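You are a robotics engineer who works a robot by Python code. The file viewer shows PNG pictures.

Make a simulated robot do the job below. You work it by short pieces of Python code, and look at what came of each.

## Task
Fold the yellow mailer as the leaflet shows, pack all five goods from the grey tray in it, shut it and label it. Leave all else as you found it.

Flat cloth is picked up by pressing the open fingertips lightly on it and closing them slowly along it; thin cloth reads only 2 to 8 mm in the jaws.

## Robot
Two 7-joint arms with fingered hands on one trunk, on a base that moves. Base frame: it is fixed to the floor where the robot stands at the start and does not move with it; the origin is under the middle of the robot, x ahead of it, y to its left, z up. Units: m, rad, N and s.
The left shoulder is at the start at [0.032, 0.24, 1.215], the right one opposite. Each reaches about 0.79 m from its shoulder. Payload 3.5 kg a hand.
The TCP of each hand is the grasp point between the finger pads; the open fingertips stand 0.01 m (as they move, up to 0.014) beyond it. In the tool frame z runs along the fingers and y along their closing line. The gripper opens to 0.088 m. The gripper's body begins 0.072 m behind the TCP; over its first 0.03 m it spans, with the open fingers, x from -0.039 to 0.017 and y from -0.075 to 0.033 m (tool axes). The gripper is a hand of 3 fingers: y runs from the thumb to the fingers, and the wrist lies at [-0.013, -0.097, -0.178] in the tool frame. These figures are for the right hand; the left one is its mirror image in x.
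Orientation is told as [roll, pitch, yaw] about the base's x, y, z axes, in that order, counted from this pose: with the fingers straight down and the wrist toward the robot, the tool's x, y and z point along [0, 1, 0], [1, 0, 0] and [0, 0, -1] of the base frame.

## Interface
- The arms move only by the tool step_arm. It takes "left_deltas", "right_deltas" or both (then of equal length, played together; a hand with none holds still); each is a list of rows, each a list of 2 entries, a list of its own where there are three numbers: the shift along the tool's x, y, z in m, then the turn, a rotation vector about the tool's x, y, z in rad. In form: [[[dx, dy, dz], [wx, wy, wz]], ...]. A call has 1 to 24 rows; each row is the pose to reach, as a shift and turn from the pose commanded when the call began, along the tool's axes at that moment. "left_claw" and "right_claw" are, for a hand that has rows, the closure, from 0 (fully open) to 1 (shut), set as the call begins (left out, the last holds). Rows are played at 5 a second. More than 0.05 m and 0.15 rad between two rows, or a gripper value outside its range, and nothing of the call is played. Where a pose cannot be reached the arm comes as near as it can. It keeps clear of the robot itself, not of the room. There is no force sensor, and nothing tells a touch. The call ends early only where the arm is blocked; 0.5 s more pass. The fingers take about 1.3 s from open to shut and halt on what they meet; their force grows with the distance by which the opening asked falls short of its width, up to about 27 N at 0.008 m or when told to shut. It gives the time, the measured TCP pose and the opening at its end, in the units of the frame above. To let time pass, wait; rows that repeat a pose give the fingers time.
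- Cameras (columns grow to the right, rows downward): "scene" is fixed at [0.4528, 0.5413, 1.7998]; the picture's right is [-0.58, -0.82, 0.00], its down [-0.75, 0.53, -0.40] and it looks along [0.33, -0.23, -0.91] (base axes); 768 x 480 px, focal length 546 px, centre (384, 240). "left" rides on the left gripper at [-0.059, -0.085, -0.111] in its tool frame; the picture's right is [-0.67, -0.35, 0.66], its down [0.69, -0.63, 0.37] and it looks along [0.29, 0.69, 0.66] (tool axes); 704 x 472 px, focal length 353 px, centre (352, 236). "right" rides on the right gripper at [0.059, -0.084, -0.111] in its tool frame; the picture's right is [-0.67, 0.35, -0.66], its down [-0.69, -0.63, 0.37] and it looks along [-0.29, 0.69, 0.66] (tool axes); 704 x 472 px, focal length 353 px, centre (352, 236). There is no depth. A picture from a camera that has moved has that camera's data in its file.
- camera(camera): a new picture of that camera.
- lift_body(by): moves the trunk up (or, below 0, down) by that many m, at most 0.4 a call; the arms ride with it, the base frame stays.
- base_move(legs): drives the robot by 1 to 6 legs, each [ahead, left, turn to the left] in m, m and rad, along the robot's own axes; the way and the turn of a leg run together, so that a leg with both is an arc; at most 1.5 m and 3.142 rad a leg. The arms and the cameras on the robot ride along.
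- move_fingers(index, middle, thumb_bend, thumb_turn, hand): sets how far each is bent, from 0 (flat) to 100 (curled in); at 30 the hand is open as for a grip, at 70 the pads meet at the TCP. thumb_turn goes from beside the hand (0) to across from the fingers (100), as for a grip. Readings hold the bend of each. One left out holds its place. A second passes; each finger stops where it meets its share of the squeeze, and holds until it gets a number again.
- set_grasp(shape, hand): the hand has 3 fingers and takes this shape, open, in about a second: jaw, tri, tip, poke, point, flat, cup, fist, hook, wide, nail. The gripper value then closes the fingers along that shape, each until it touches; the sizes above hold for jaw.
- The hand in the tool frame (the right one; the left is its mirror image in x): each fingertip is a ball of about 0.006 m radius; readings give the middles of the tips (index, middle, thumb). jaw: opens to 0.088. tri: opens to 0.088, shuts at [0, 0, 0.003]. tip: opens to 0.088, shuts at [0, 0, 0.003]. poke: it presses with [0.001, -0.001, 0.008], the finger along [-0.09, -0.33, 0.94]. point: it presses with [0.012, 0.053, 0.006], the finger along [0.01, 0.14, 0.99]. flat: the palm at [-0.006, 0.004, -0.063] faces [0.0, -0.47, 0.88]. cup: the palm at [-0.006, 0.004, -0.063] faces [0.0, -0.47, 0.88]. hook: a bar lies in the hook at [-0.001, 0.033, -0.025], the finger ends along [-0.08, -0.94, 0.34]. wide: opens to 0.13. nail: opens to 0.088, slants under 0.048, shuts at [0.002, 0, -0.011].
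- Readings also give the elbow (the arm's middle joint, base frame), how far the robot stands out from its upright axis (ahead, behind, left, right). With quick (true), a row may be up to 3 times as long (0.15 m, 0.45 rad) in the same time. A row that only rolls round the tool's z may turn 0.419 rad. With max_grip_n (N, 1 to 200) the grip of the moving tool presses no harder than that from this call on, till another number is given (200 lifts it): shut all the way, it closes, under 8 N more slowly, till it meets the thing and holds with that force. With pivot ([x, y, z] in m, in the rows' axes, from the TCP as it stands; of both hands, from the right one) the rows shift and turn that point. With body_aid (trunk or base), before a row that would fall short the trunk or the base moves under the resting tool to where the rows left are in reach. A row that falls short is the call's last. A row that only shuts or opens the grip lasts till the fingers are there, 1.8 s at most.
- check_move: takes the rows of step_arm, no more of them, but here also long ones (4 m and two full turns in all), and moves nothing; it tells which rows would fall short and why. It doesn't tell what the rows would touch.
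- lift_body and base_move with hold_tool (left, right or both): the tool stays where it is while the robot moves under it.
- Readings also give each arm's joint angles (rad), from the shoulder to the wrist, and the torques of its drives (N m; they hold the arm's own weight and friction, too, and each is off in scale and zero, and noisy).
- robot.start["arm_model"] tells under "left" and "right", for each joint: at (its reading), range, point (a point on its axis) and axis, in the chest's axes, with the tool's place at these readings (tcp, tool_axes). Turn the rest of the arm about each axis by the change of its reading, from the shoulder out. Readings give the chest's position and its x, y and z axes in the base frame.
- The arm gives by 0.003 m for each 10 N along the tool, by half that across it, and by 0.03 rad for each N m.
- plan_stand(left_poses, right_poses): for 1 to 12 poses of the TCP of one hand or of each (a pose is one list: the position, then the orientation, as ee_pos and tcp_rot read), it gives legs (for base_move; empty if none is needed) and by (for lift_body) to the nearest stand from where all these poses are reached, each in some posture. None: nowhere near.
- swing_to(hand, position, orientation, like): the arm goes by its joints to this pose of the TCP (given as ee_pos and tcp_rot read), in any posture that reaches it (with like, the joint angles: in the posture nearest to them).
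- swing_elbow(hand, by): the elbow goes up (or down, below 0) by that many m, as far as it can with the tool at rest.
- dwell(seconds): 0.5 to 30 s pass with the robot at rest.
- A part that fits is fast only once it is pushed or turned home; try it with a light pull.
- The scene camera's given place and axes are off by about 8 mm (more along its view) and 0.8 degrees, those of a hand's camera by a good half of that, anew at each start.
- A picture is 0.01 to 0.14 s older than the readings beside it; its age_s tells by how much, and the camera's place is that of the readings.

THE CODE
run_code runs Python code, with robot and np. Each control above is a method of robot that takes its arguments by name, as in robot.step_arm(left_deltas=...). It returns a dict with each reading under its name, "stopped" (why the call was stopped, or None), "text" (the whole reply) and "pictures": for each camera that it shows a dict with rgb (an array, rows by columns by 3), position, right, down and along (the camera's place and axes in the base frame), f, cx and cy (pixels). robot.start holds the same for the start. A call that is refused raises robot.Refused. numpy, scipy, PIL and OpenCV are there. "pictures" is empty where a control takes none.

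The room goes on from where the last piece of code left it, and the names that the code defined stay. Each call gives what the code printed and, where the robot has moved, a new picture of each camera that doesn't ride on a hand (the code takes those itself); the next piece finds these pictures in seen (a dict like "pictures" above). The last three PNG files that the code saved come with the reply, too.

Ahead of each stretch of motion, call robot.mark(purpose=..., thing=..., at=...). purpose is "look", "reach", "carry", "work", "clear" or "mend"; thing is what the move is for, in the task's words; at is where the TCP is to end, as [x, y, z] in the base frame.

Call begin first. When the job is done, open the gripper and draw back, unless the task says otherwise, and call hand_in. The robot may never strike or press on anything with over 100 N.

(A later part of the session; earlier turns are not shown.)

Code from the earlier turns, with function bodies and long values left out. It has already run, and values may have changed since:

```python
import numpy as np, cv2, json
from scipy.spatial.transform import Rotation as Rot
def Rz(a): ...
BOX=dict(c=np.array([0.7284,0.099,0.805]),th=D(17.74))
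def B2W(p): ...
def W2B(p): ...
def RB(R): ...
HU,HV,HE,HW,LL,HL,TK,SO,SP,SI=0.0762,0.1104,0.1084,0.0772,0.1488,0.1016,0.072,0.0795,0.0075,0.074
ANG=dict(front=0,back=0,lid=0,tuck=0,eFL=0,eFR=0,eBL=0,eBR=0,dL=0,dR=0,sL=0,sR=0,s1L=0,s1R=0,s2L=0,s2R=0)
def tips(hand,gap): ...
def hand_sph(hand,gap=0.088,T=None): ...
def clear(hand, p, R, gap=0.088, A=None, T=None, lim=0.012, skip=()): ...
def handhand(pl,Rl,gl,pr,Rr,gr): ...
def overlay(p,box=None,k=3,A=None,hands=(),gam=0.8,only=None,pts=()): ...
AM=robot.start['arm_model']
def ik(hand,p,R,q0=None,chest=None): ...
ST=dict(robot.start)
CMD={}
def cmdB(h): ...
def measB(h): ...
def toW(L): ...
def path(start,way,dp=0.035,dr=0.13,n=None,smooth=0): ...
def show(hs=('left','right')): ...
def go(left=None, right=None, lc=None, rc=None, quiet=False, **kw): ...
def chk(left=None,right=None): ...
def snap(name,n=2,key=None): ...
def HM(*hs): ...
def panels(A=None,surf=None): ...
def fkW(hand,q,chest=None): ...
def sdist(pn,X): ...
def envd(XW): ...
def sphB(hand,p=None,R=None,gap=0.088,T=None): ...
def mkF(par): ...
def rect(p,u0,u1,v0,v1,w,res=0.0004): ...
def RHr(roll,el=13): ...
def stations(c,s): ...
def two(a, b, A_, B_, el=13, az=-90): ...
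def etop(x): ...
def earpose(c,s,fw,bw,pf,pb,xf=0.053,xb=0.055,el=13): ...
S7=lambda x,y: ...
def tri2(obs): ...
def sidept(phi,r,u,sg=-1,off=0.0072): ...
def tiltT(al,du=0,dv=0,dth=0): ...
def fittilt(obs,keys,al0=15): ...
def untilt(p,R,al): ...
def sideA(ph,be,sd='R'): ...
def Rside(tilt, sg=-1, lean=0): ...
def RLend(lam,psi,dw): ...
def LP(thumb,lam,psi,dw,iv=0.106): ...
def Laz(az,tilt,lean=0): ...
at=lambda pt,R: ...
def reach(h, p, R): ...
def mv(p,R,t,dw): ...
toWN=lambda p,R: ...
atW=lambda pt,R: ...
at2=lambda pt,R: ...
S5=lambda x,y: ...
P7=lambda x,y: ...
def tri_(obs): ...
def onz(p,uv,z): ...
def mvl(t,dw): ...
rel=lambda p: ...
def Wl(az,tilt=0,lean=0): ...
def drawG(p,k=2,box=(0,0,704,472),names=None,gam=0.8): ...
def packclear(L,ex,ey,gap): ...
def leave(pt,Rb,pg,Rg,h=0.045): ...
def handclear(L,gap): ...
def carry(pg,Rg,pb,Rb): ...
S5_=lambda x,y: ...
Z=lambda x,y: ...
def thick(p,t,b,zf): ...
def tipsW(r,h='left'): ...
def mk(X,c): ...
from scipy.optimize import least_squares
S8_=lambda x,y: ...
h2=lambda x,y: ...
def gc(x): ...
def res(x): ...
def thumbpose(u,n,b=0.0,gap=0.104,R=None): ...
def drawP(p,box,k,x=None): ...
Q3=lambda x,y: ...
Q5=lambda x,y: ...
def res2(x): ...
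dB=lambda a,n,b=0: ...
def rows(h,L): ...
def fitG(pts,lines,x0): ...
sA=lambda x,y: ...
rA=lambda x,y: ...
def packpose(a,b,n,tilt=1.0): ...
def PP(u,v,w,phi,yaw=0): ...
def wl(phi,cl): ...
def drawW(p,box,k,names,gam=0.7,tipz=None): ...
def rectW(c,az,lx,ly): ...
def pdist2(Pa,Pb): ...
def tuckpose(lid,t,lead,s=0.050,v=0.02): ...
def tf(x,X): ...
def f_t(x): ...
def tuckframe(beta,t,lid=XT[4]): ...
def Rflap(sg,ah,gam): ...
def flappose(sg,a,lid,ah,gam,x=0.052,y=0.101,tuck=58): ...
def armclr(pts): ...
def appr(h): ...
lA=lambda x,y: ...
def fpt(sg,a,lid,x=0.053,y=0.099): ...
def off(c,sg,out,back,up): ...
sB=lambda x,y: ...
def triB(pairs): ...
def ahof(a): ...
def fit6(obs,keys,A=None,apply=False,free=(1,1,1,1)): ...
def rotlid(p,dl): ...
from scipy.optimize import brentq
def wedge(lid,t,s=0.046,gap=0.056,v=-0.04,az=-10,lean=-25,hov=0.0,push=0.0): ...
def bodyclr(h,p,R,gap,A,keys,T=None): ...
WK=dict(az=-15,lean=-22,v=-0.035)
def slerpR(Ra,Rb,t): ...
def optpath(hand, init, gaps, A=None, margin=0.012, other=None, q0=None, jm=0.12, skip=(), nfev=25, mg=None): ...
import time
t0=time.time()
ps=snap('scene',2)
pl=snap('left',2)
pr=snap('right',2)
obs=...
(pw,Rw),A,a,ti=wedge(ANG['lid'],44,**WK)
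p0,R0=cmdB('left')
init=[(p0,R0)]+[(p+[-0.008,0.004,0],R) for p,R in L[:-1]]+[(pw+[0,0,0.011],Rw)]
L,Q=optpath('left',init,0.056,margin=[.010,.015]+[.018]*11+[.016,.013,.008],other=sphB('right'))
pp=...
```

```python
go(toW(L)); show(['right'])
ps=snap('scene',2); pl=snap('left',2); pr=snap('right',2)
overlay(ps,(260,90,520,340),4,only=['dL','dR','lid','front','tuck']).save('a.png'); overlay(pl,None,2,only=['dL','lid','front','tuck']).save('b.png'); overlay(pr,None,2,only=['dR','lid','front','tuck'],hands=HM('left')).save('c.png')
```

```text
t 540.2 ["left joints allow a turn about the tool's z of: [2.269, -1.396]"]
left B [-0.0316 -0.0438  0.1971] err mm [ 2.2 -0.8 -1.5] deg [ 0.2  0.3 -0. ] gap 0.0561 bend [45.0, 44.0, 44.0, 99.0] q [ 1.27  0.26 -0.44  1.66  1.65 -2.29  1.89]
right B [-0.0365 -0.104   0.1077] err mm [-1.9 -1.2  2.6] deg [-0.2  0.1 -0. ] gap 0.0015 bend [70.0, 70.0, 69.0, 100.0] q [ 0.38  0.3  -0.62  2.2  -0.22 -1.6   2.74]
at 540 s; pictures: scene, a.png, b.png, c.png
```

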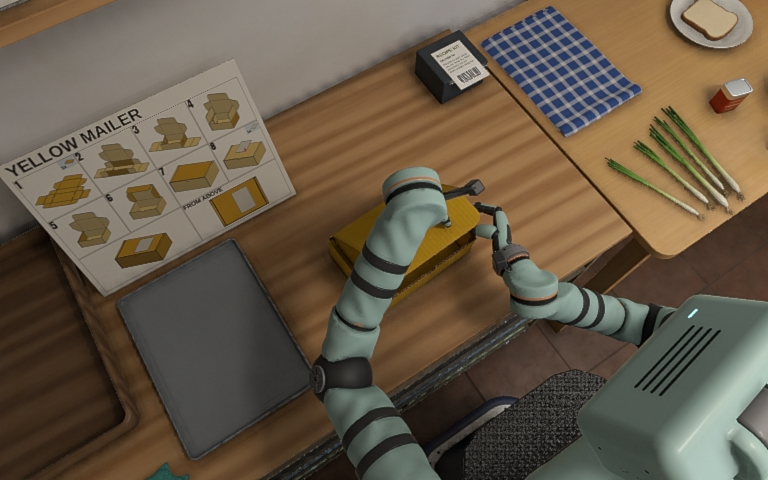

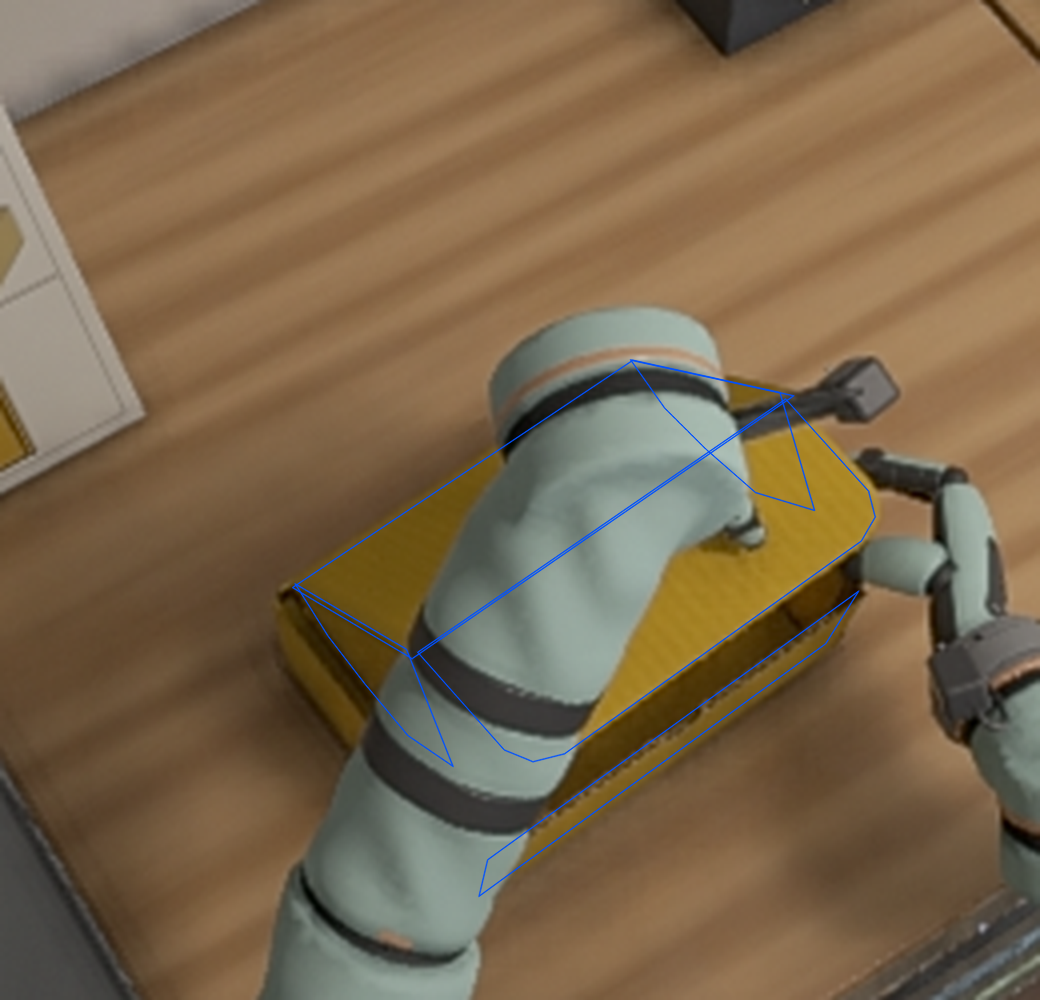

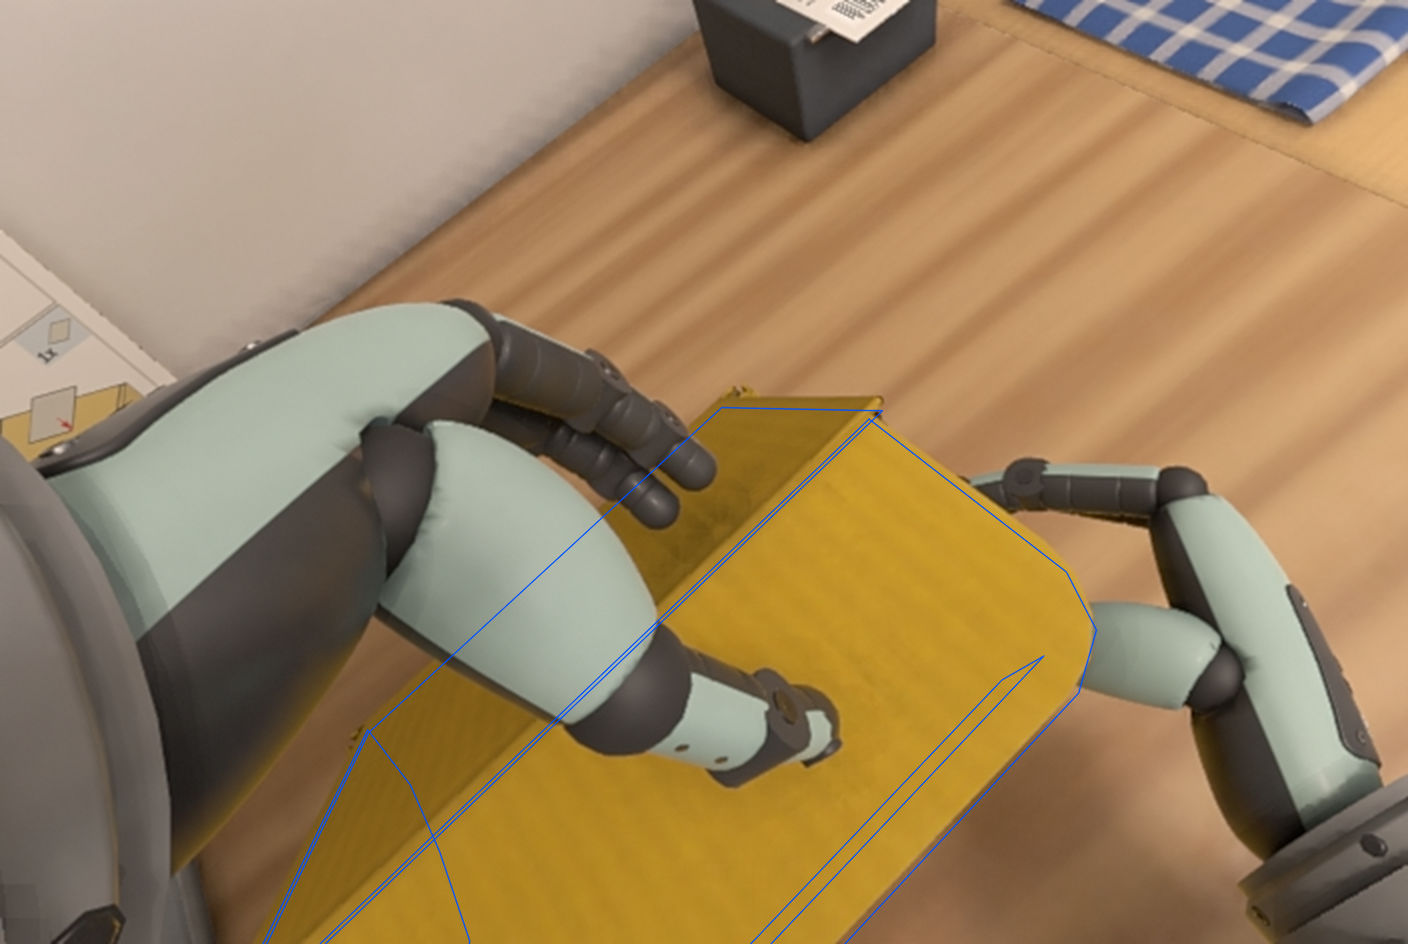

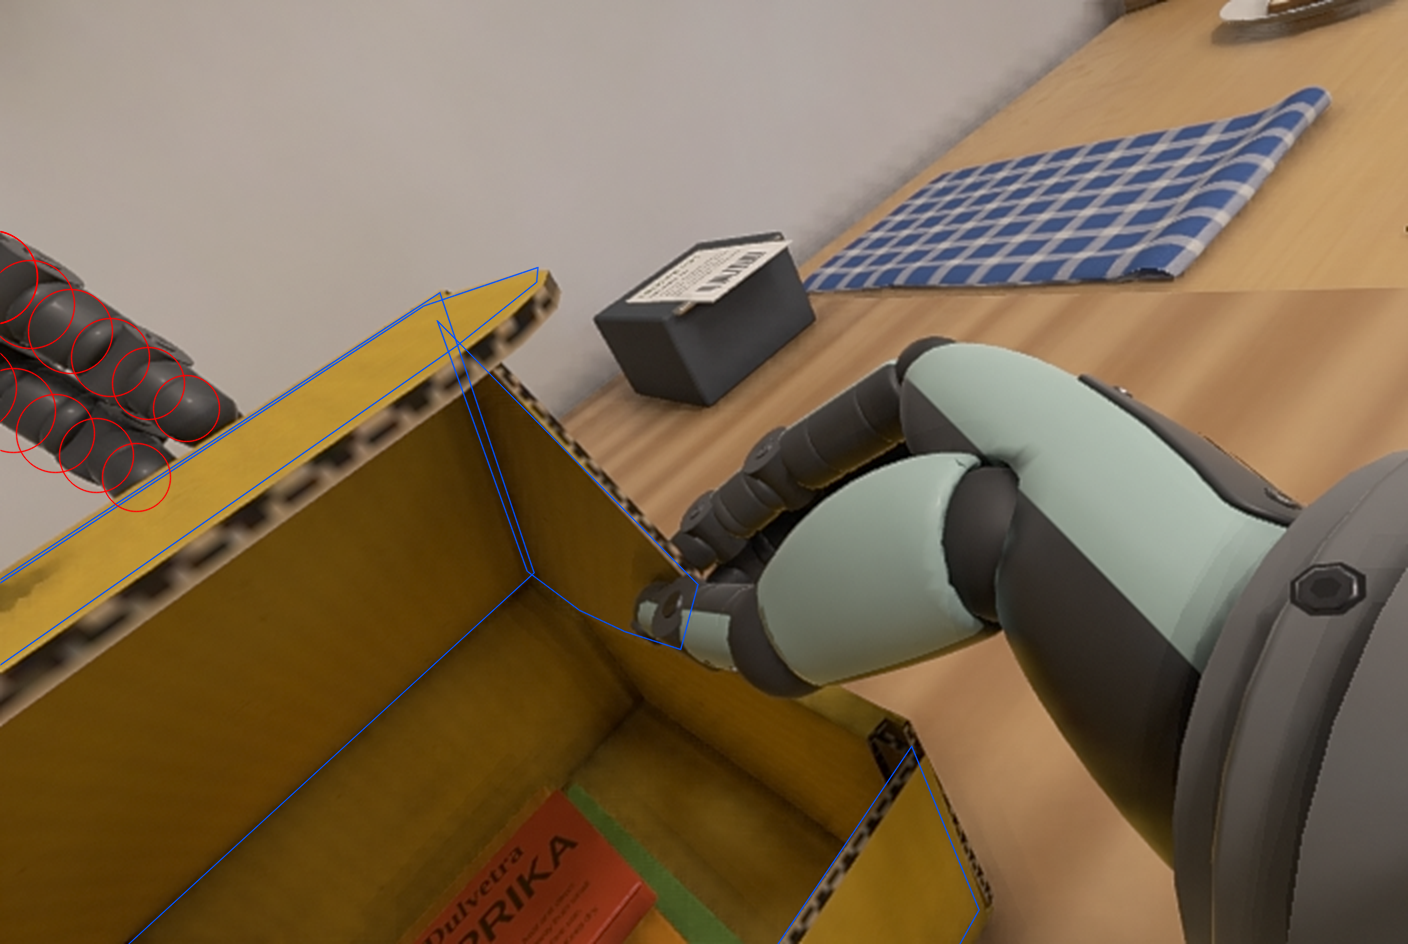

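```python
import itertools
WSEQ=[(47,52),(48,62),(49.5,73),(51.5,84),(54,94),(57,102),(60,105),(65,105),(71,104)]
WP=[wedge(l,t,**WK) for l,t in WSEQ]
res=[]
for az,tilt,lean,gap in itertools.product((15,25,35,45),(-15,-5,5),(25,40,55),(0.06,0.088)):
    R=Laz(az,tilt,lean); T=tips('right',gap); X=T[:2]@R.T; i=X[:,0].argmin()
    p=np.array([0.0872,-0.078,0.058])-X[i]
    n,P,r=hand_sph('right',gap); Y=p+P@R.T; m=np.array([k not in('idxT','midT') for k in n])
    d=np.min([sdist(pn,Y[m]) for A in ({'lid':47},{'lid':60},{'lid':90}) for k,pn in panels(A).items() if k in('lid','dR','sR','s1R','back','tuck')],0)-r[m]
    far=np.linalg.norm(Y[m][:,None]-(p+X)[None],axis=2).min(1)>0.02
    de=(envd(B2W(Y))-r).min()
    if d.min()<0.001 or d[far].min()<0.004: continue
    hh=min(handhand(*w[0],0.056,p,R,gap)[2] for w in WP[::2])
    q,e,pts=ik('right',B2W(p),RB(R),q0=[0.8,0.3,-0.4,1.7,0.3,-1.9,1.3])
    res.append((az,tilt,lean,gap,i,round(d.min()*1000,1),round(d[far].min()*1000,1),round(de*1000),hh,round(e,4),round(np.linalg.norm(pts[5]-pts[1]),3),np.round(q,2)))
for r_ in res: print(r_)
```

```text
(35, -15, 55, 0.088, np.int64(0), np.float64(2.4), np.float64(5.5), 42, 85, 0.0, np.float64(0.574), array([ 1.21,  0.21,  0.42,  0.66,  1.6 , -2.2 ,  0.61]))
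(45, -15, 25, 0.06, np.int64(0), np.float64(3.7), np.float64(9.4), 48, 65, 0.0, np.float64(0.568), array([ 1.29,  0.18,  0.2 ,  0.75,  1.37, -2.16,  0.3 ]))
(45, -15, 40, 0.06, np.int64(0), np.float64(4.7), np.float64(10.7), 45, 94, 0.0022, np.float64(0.59), array([ 1.48,  0.28,  0.1 ,  0.2 ,  1.55, -1.95,  0.12]))
(45, -15, 40, 0.088, np.int64(0), np.float64(2.5), np.float64(5.8), 45, 100, 0.0001, np.float64(0.584), array([ 1.37,  0.22,  0.39,  0.48,  1.4 , -2.2 ,  0.31]))
(45, -15, 55, 0.06, np.int64(0), np.float64(5.5), np.float64(10.6), 42, 96, 0.0182, np.float64(0.59), array([ 1.43,  0.32,  0.06,  0.19,  1.79, -1.99,  0.24]))
(45, -15, 55, 0.088, np.int64(0), np.float64(3.3), np.float64(8.1), 42, 99, 0.0118, np.float64(0.59), array([ 1.42,  0.32,  0.14,  0.19,  1.75, -2.06,  0.26]))
(45, -5, 25, 0.06, np.int64(0), np.float64(2.9), np.float64(7.2), 48, 79, 0.0, np.float64(0.55), array([ 1.15,  0.19,  0.19,  0.93,  1.46, -2.07,  0.23]))
(45, -5, 40, 0.06, np.int64(0), np.float64(4.0), np.float64(10.2), 45, 102, 0.0, np.float64(0.581), array([ 1.3 ,  0.21,  0.4 ,  0.55,  1.45, -2.09,  0.16]))
(45, -5, 55, 0.06, np.int64(0), np.float64(5.0), np.float64(12.2), 42, 103, 0.0134, np.float64(0.59), array([ 1.38,  0.33,  0.06,  0.19,  1.89, -1.95,  0.07]))
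(45, -5, 55, 0.088, np.int64(0), np.float64(2.7), np.float64(6.5), 42, 108, 0.0075, np.float64(0.59), array([ 1.38,  0.33,  0.19,  0.19,  1.8 , -2.01,  0.09]))
(45, 5, 25, 0.06, np.int64(0), np.float64(2.0), np.float64(4.8), 46, 94, 0.0, np.float64(0.538), array([ 1.05,  0.19,  0.21,  1.04,  1.5 , -1.96,  0.09]))
(45, 5, 40, 0.06, np.int64(0), np.float64(3.3), np.float64(8.1), 45, 109, 0.0, np.float64(0.573), array([ 1.19,  0.19,  0.43,  0.68,  1.55, -2.05,  0.05]))
(45, 5, 55, 0.06, np.int64(0), np.float64(4.4), np.float64(11.5), 42, 109, 0.0117, np.float64(0.59), array([ 1.34,  0.34, -0.05,  0.19,  2.11, -1.89, -0.11]))
(45, 5, 55, 0.088, np.int64(0), np.float64(2.2), np.float64(5.1), 42, 109, 0.0064, np.float64(0.59), array([ 1.33,  0.36, -0.04,  0.19,  2.13, -1.94, -0.1 ]))
at 540 s; pictures: none, as the robot has not moved
```

```python
(p1,R1),A,a,ti=wedge(47.5,52,**WK); pc,Rc=cmdB('left'); print(p1,ti,a)
off=np.array([-0.0015,0,0.001])
robot.mark(purpose='work',thing='lid of the yellow mailer',at=B2W(p1).tolist())
go(toW(path((pc,Rc),[(p1+off,R1)],n=2)))
robot.mark(purpose='reach',thing='back wall of the yellow mailer, to steady it',at=B2W(np.array([0.12,-0.085,0.06])).tolist())
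go(right=[CMD['right']],rc=1-0.045/0.088,max_grip_n=200); show(['left'])
ANG.update(lid=47.5,tuck=52)
ps=snap('scene',2); pl=snap('left',2); pr=snap('right',2)
overlay(ps,(260,90,520,340),4,only=['dL','dR','lid','front','tuck']).save('a.png'); overlay(pl,None,2,only=['dL','lid','front','tuck']).save('b.png'); overlay(pr,None,2,only=['dR','lid','front','tuck']).save('c.png')
```

```text
[-0.0369 -0.0431  0.1813] -7.085690020333427 0.02218522039694884
t 541.0 ["left joints allow a turn about the tool's z of: [2.443, -1.571]"]
left B [-0.0375 -0.043   0.1834] err mm [0.9 0.1 1.1] deg [ 0.1  0.  -0.1] gap 0.0571 bend [45.0, 44.0, 44.0, 99.0] q [ 1.17  0.24 -0.44  1.79  1.46 -2.23  1.81]
t 542.7 ["right joints allow a turn about the tool's z of: [0.524, -5.585]"]
right B [-0.0361 -0.1045  0.1059] err mm [-1.4 -1.6  0.8] deg [-0.1  0.2  0.1] gap 0.0438 bend [50.0, 50.0, 50.0, 100.0] q [ 0.38  0.3  -0.62  2.2  -0.22 -1.6   2.74]
left B [-0.0356 -0.0417  0.1817] err mm [ 2.8  1.5 -0.6] deg [ 0.1  0.  -0.1] gap 0.0566 bend [45.0, 45.0, 44.0, 100.0] q [ 1.17  0.24 -0.44  1.79  1.46 -2.23  1.81]
at 543 s; pictures: scene, a.png, b.png, c.png
```

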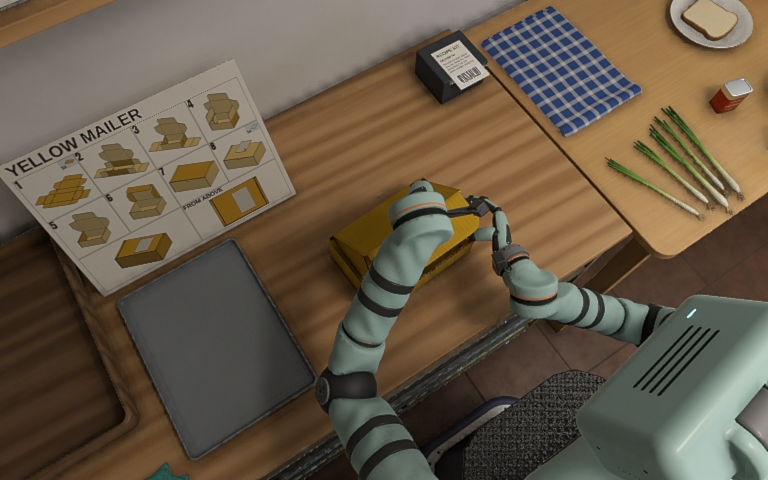

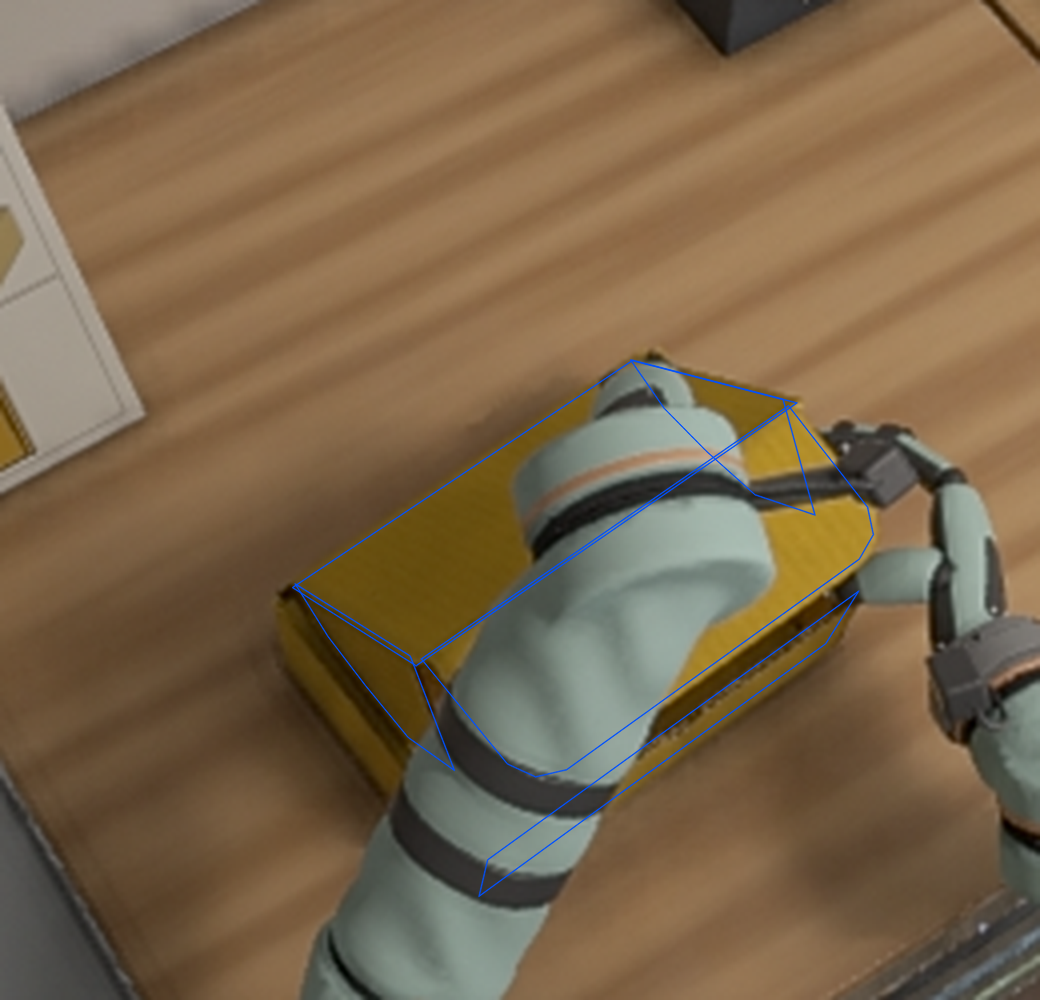

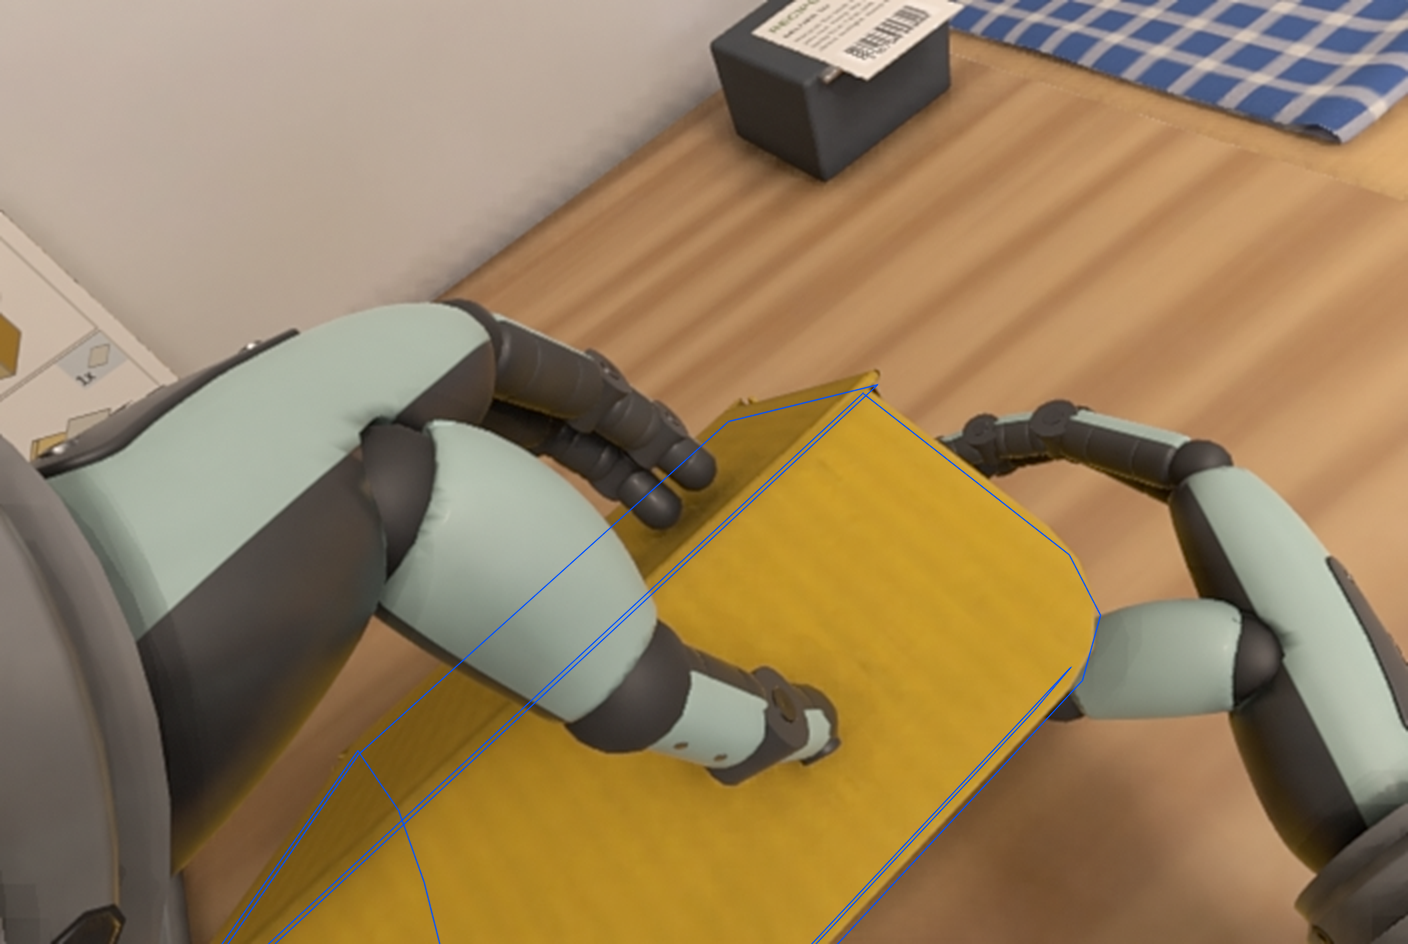

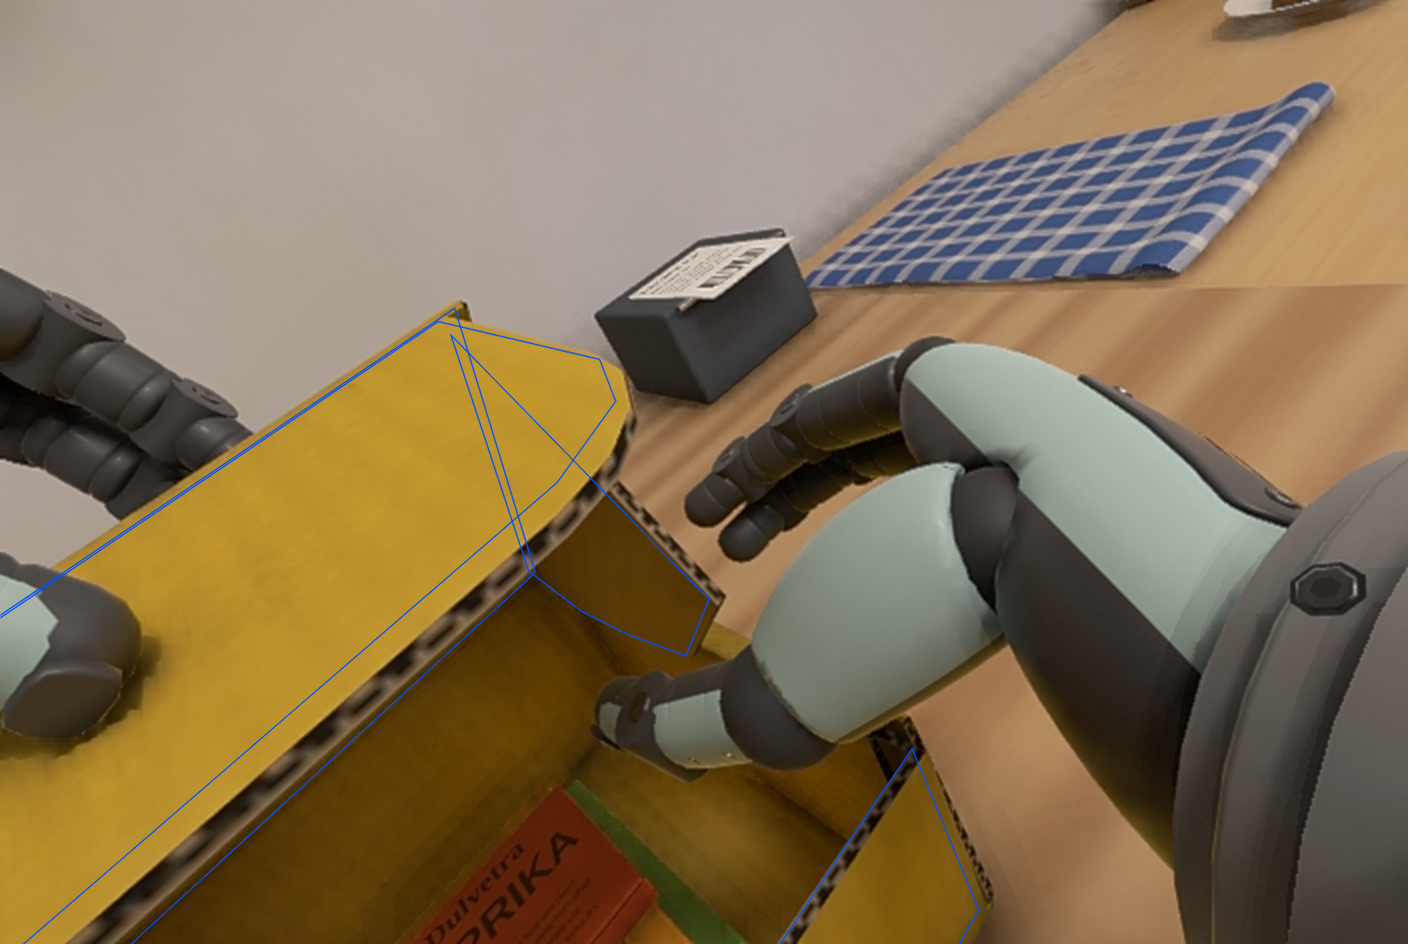

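```python
obs=[(ps,'lid',(LL,-HL),sB(801,404)),(ps,'back',(.0772,.1084),sB(279,598)),(ps,'back',(.0772,-.1084),sB(655,352)),
(pl,'lid',(LL,-HL),h2(878,383)),(pl,'back',(.0772,-.1084),h2(743,404)),(pl,'back',(.0772,.1084),h2(344,754)),
(pr,'lid',(LL,-HL),h2(462,313)),(pr,'front',(.0772,-.1084),h2(916,741)),(pr,'front',(0,-.1084),h2(992,905)),(pr,'dR',(.068,.117),h2(717,601))]
x=fit6(obs,['lid','dR']); x=fit6(obs,['lid','dR'],free=(1,1,1,0),apply=True)
GP=0.044
def backpose(ah,gam,v=-0.082,w=0.058,cl=0.0015):
    R=Rflap(-1,ah,gam); T=tips('right',GP); p=np.array([0.095,v,w])-R@T[2]; n,P,r=hand_sph('right',GP); PN=panels()
    def f(du): 
        d=np.min([sdist(PN[k],p+[du,0,0]+P@R.T) for k in ('back','sR','s1R')],0)-r; f.i=d.argmin(); return d.min()-cl
    du=brentq(f,-0.012,0.02); p=p+[du,0,0]; return p,R,n[f.i],p+R@P[f.i]
for ah,gam in itertools.product((10,0,-8),(15,30)):
    p,R,nm,X=backpose(ah,gam); q,e,pts=ik('right',B2W(p),RB(R)); n,P,r=hand_sph('right',GP)
    print(ah,gam,p,nm,X,np.round(q,2),round(e,4),round(np.linalg.norm(pts[5]-pts[1]),3),'env',round((envd(B2W(p+P@R.T))-r).min(),3),clear('right',p,R,GP),min(handhand(*w[0],0.056,p,R,GP)[2] for w in WP[::2]))
```

```text
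{'lid': 48.7, 'dR': 87.8, 'du': 0.3, 'dv': -1.6, 'dth': -0.9, 'tilt': 1.0} res [-0.4 -0.3  0.9 -3.6 -2.  -0.7  1.5  0.5  1.2  1.4  1.8  1.   0.4 -0.9 -1.3 -0.1 -2.8  0.8 -0.4 -0.3]
{'lid': 48.0, 'dR': 88.0, 'du': 2.0, 'dv': -1.8, 'dth': -0.7, 'tilt': 0.0} res [-0.4 -0.5  0.9 -3.6 -2.3 -1.1  1.5  0.3  0.7  1.1  1.7  1.   0.7 -0.8 -0.7  0.9 -4.   0.3 -0.4 -0.4]
10 15 [ 0.1305 -0.0888  0.0585] thu [ 0.0914 -0.1106  0.0677] [ 1.05  0.72 -1.    1.13 -0.36  0.26  2.74] 0.0 0.527 env 0.044 {'back': ('thu', 4), 'eBR': ('thu', 3), 'lid': ('thu', 7), 'dR': ('thu', 9), 'sR': ('thu', 4), 's1R': ('thu', 8), 's2R': ('thu', 9)} 86
10 30 [ 0.1311 -0.0886  0.059 ] thu [ 0.0915 -0.1125  0.0788] [ 0.85  0.4  -0.25  1.22  1.32 -0.85  0.84] 0.0001 0.514 env 0.045 {'back': ('thu', 4), 'eBR': ('thu', 3), 'lid': ('thu', 5), 'dR': ('thu', 6), 'sR': ('thu', 5), 's1R': ('thu', 8), 's2R': ('thu', 9)} 60
0 15 [ 0.1257 -0.0839  0.0585] thu [ 0.091  -0.1122  0.0677] [ 1.1   0.67 -1.01  0.94 -0.47  0.59  2.65] 0.0 0.55 env 0.044 {'back': ('thu', 4), 'eBR': ('thu', 3), 'lid': ('thu', 7), 'dR': ('thu', 9), 'sR': ('thu', 5), 's1R': ('thu', 9), 's2R': ('thu', 9)} 101
0 30 [ 0.1267 -0.0837  0.059 ] thu [ 0.0921 -0.1086  0.0752] [ 0.91  0.31 -0.08  1.07  1.52 -1.09  0.57] 0.0001 0.535 env 0.045 {'back': ('thu', 4), 'eBR': ('thu', 3), 'lid': ('thu', 5), 'dR': ('thu', 6), 'sR': ('thu', 5), 's1R': ('thu', 8), 's2R': ('thu', 9)} 74
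-8 15 [ 0.122  -0.08    0.0585] thu [ 0.0909 -0.1065  0.0657] [ 1.17  0.59 -1.04  0.72 -0.55  0.89  2.53] 0.0001 0.57 env 0.044 {'back': ('thu', 4), 'eBR': ('thu', 2), 'lid': ('thu', 7), 'dR': ('thu', 9), 'sR': ('thu', 5), 's1R': ('thu', 10), 's2R': ('thu', 9)} 113
-8 30 [ 0.1229 -0.0798  0.059 ] thu [ 0.092  -0.1093  0.0752] [ 0.99  0.29 -0.02  0.91  1.66 -1.25  0.42] 0.0001 0.553 env 0.045 {'back': ('thu', 4), 'eBR': ('thu', 3), 'lid': ('thu', 4), 'dR': ('thu', 5), 'sR': ('thu', 6), 's1R': ('thu', 9), 's2R': ('thu', 9)} 85
at 543 s; pictures: none, as the robot has not moved
```

```python
pb,Rb_,nm,X=backpose(5,35,v=-0.084,w=0.048,cl=0.002); print(pb,nm,X)
p0,R0=cmdB('right'); print(p0,np.degrees(Rot.from_matrix(R0.T@Rb_).magnitude()))
init=[(p0,R0)]+path((p0,R0),[(p0+[-0.022,-0.02,0.008],slerpR(R0,Rb_,0.05)),(np.array([-0.04,-0.165,0.115]),slerpR(R0,Rb_,0.2)),(np.array([0.05,-0.165,0.09]),slerpR(R0,Rb_,0.55)),(pb+[0.012,-0.04,0.012],slerpR(R0,Rb_,0.9)),(pb+[0.009,-0.005,0.002],Rb_),(pb,Rb_)],n=13,smooth=1)
L,Q=optpath('right',init,GP,margin=[.008,.012]+[.014]*8+[.013,.010,.006,.001],other=sphB('left'))
pp=(p0,R0)
for (p,R),q in zip(L,Q):
    print(p,clear('right',p,R,GP,lim=0.016),round(np.linalg.norm(p-pp[0]),3),round(Rot.from_matrix(R@pp[1].T).magnitude(),3),np.round(q,2),handhand(*measB('left'),0.056,p,R,GP)); pp=(p,R)
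print(chk(right=toW(L)))
```

```text
[ 0.1291 -0.0881  0.0491] thu [ 0.0919 -0.1135  0.0715]
[-0.0353 -0.1015  0.1051] 61.90053814316624
[-0.0478 -0.1159  0.1013] {'dR': ('thuT', 12)} 0.019 0.077 [ 0.34  0.4  -0.6   2.27 -0.13 -1.54  2.7 ] ('thu', 'cam', 83)
[-0.0523 -0.131   0.0991] {'dR': ('thuT', 15), 'sR': ('thuT', 15), 's2R': ('thuT', 15)} 0.016 0.084 [ 0.32  0.51 -0.56  2.31 -0.02 -1.47  2.65] ('thuT', 'thu', 97)
[-0.0446 -0.1438  0.0982] {'sR': ('thuT', 15)} 0.015 0.087 [ 0.33  0.63 -0.51  2.3   0.1  -1.35  2.61] ('idxT', 'thuT', 105)
[-0.0279 -0.1529  0.0958] {} 0.019 0.087 [ 0.38  0.74 -0.5   2.24  0.19 -1.21  2.56] ('idxT', 'thuT', 107)
[-0.0056 -0.1584  0.0923] {} 0.023 0.086 [ 0.44  0.82 -0.51  2.15  0.26 -1.06  2.49] ('thuT', 'cam', 108)
[ 0.0195 -0.1607  0.0879] {} 0.026 0.086 [ 0.54  0.88 -0.56  2.03  0.33 -0.9   2.41] ('thuT', 'cam', 108)
[ 0.0453 -0.1601  0.0827] {} 0.026 0.087 [ 0.65  0.92 -0.63  1.9   0.41 -0.75  2.3 ] ('idxT', 'cam', 110)
[ 0.0704 -0.1565  0.0768] {} 0.026 0.088 [ 0.78  0.95 -0.75  1.76  0.5  -0.59  2.18] ('idxT', 'cam', 101)
[ 0.0933 -0.1499  0.0703] {} 0.025 0.091 [ 0.94  0.97 -0.92  1.6   0.63 -0.42  2.04] ('idxT', 'cam', 95)
[ 0.1122 -0.1399  0.0637] {'sR': ('thuT', 15)} 0.022 0.096 [ 1.15  0.97 -1.19  1.45  0.79 -0.21  1.89] ('idxT', 'cam', 92)
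[ 0.1246 -0.1253  0.0577] {'back': ('thu', 15), 'eBR': ('thu', 14), 'sR': ('thu', 14)} 0.02 0.095 [ 1.08  0.85 -1.    1.3   1.57 -0.33  1.  ] ('idxT', 'cam', 89)
[ 0.1297 -0.1077  0.0528] {'back': ('thu', 10), 'eBR': ('thu', 9), 'lid': ('thu', 16), 'sR': ('thu', 10), 's1R': ('thu', 14), 's2R': ('thu', 15)} 0.019 0.075 [ 1.08  0.76 -0.92  1.2   1.76 -0.45  0.76] ('idxT', 'cam', 80)
[ 0.1291 -0.0881  0.0491] {'back': ('thu', 4), 'eBR': ('thu', 3), 'lid': ('thu', 7), 'dR': ('thu', 9), 'sR': ('thu', 5), 's1R': ('thu', 8), 's2R': ('thu', 10)} 0.02 0.049 [ 1.1   0.72 -0.93  1.17  1.76 -0.47  0.74] ('idxT', 'cam', 63)
every row is in reach
right fingertips at the last pose, as now bent (base frame): [[0.93, 0.189, 0.855], [0.929, 0.181, 0.844], [0.873, 0.19, 0.852]]
at 543 s; pictures: scene
```

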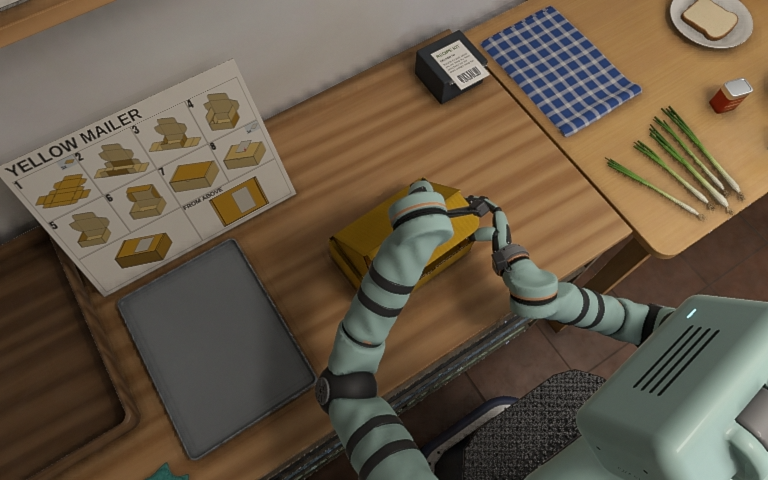

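```python
go(right=toW(L)); show(['left']); print(ST['right_elbow'])
ps=snap('scene',2); pl=snap('left',2); pr=snap('right',2)
overlay(ps,(260,90,520,340),4,only=['dL','dR','lid','front','tuck']).save('a.png'); overlay(pl,None,2,only=['dL','lid','front','tuck']).save('b.png'); overlay(pr,None,2,only=['dR','lid','back','sR']).save('c.png')
```

```text
t 546.5 ["right joints allow a turn about the tool's z of: [0.524, -0.873]"]
right B [ 0.1302 -0.0884  0.0497] err mm [ 1.1 -0.3  0.6] deg [-0.   0.3  0. ] gap 0.0442 bend [50.0, 50.0, 50.0, 100.0] q [ 1.62  0.79 -1.95  1.18  0.98  0.26  1.87]
left B [-0.037  -0.0406  0.1815] err mm [ 2.8  1.2 -0.8] deg [ 0.1  0.2 -0. ] gap 0.0578 bend [45.0, 45.0, 43.0, 99.0] q [ 1.17  0.24 -0.44  1.79  1.47 -2.24  1.82]
[0.576, -0.0608, 1.11]
at 546 s; pictures: scene, a.png, b.png, c.png
```

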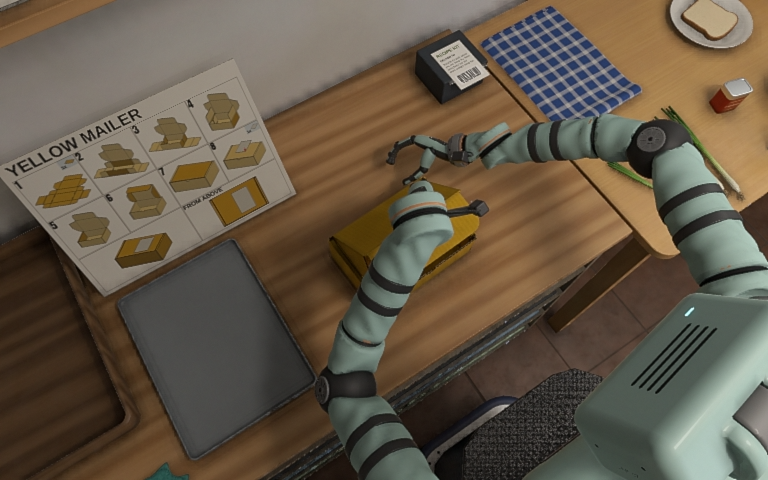

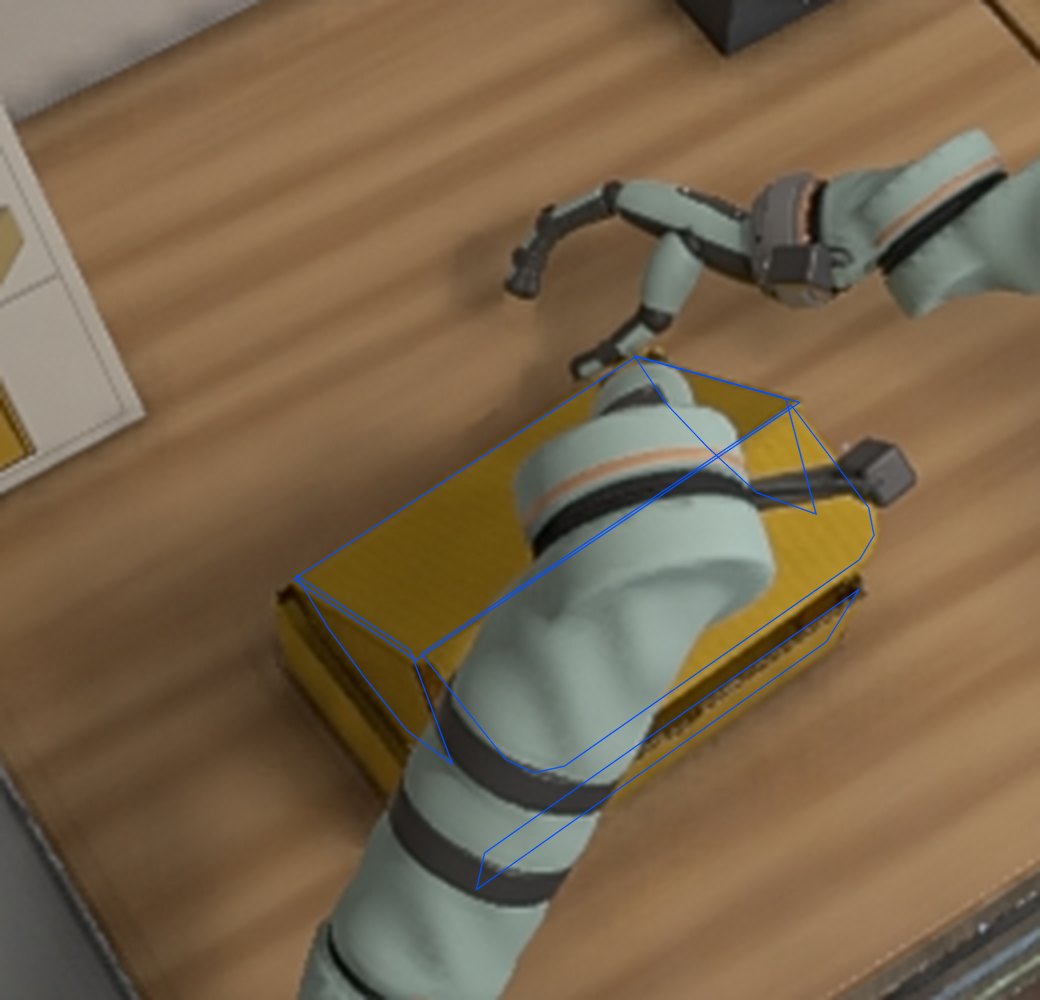

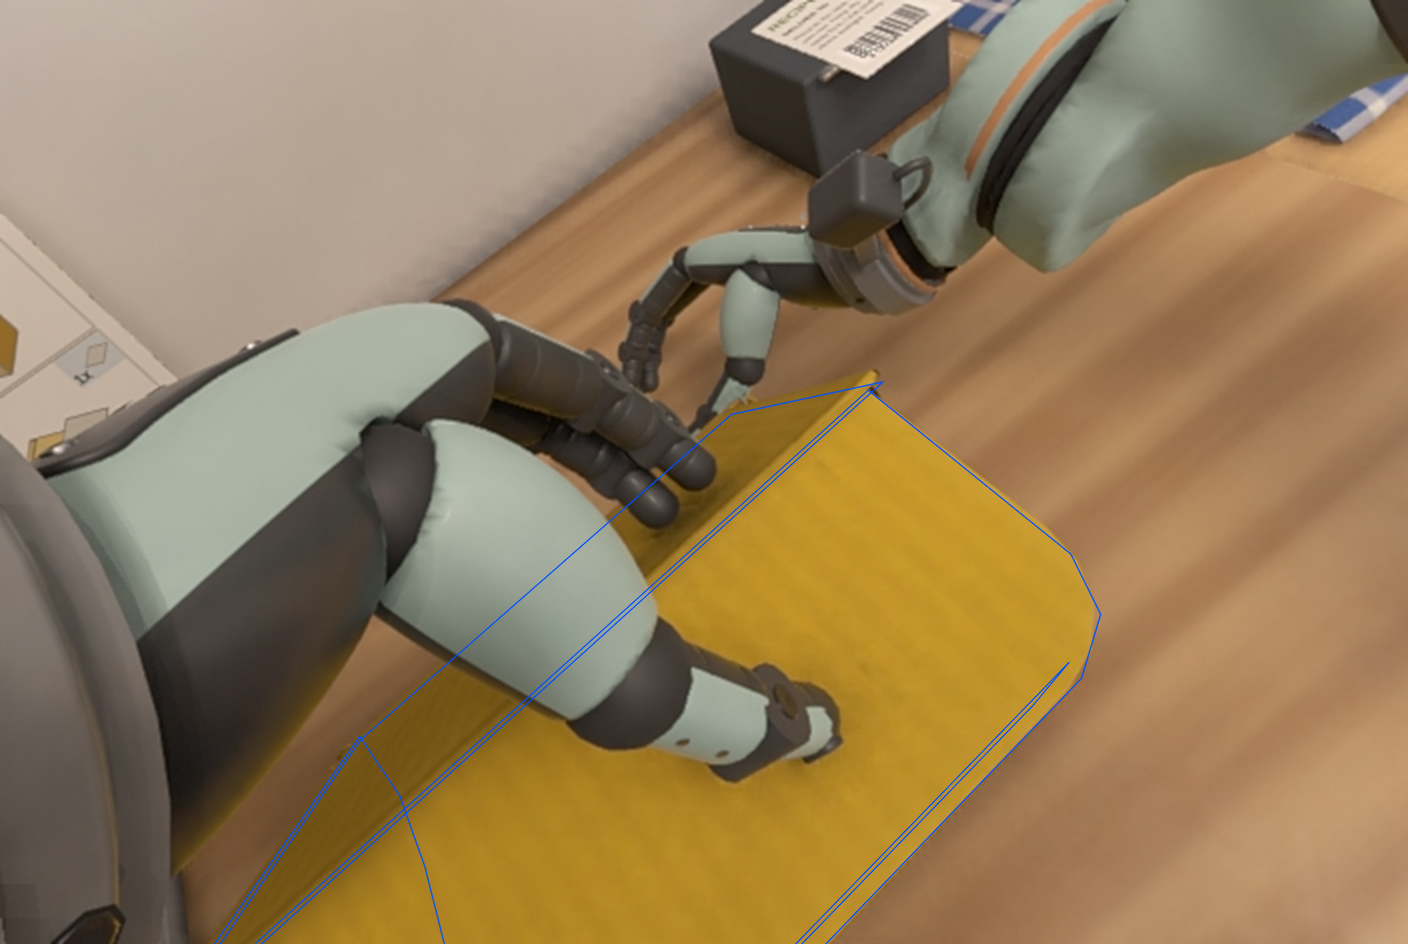

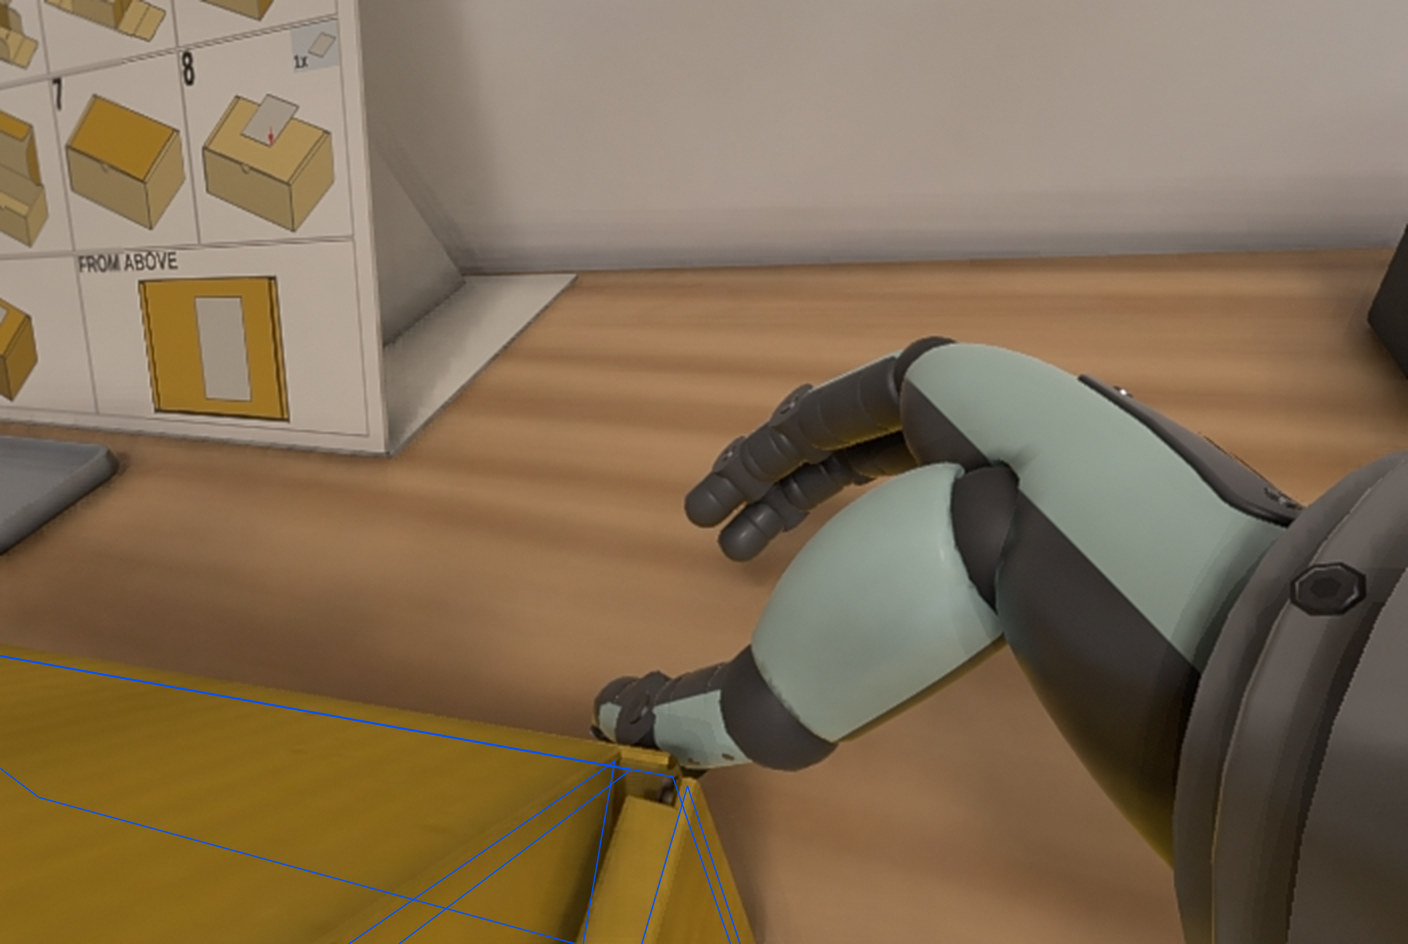

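```python
WS=[(48.5,61,.0455),(49.5,71,.045),(50.5,81,.0445),(52,90,.044),(53.5,98,.0435),(55,105,.043)]
LW=[]
for l,t,s in WS:
    (p,R),A,a,ti=wedge(l,t,s=s,hov=0.001,**WK); LW.append((p+[-0.001,0,0],R)); print(l,t,p,round(a,3),round(ti,1),handhand(p,R,0.056,*measB('right'),GP))
robot.mark(purpose='work',thing='tuck flap of the yellow mailer',at=B2W(LW[-1][0]).tolist())
go(toW(LW)); show(['right']); print(ST['left_fingertips'],ST['right_fingertips'])
ANG.update(lid=55,tuck=103)
ps=snap('scene',2); pl=snap('left',2); pr=snap('right',2)
overlay(ps,(260,90,520,340),4,only=['dL','dR','lid','front','tuck']).save('a.png'); overlay(pl,None,2,only=['dL','lid','front','tuck']).save('b.png'); overlay(pr,None,2,only=['dR','lid','back','sR']).save('c.png')
```

```text
48.5 61 [-0.0378 -0.0431  0.1756] 0.024 -0.3 ('idxT', 'cam', 61)
49.5 71 [-0.0374 -0.043   0.1686] 0.027 5.1 ('idxT', 'cam', 61)
50.5 81 [-0.0357 -0.0429  0.1614] 0.032 9.2 ('idxT', 'cam', 61)
52 90 [-0.0336 -0.0428  0.1538] 0.037 12.1 ('idxT', 'cam', 61)
53.5 98 [-0.0309 -0.0427  0.1469] 0.043 13.7 ('idxT', 'cam', 61)
55 105 [-0.028  -0.0427  0.1408] 0.05 14.2 ('idxT', 'cam', 62)
t 548.1 ["left joints allow a turn about the tool's z of: [5.061, -0.873]"]
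left B [-0.0297 -0.0418  0.141 ] err mm [-0.7  0.9  0.2] deg [-0.   0.3 -0.2] gap 0.0578 bend [45.0, 45.0, 43.0, 99.0] q [ 0.92  0.27 -0.56  1.99  0.87 -1.74  1.46]
right B [ 0.13   -0.088   0.0492] err mm [0.9 0.1 0.1] deg [-0.   0.2  0.3] gap 0.0439 bend [50.0, 50.0, 50.0, 100.0] q [ 1.62  0.79 -1.95  1.17  0.97  0.26  1.87]
[[-0.0048, 0.0344, 0.0031], [0.0092, 0.0326, 0.0033], [-0.0009, -0.0359, 0.0023]] [[0.005, 0.0287, 0.0029], [-0.009, 0.028, 0.0029], [0.0004, -0.0287, 0.0021]]
at 548 s; pictures: scene, a.png, b.png, c.png
```

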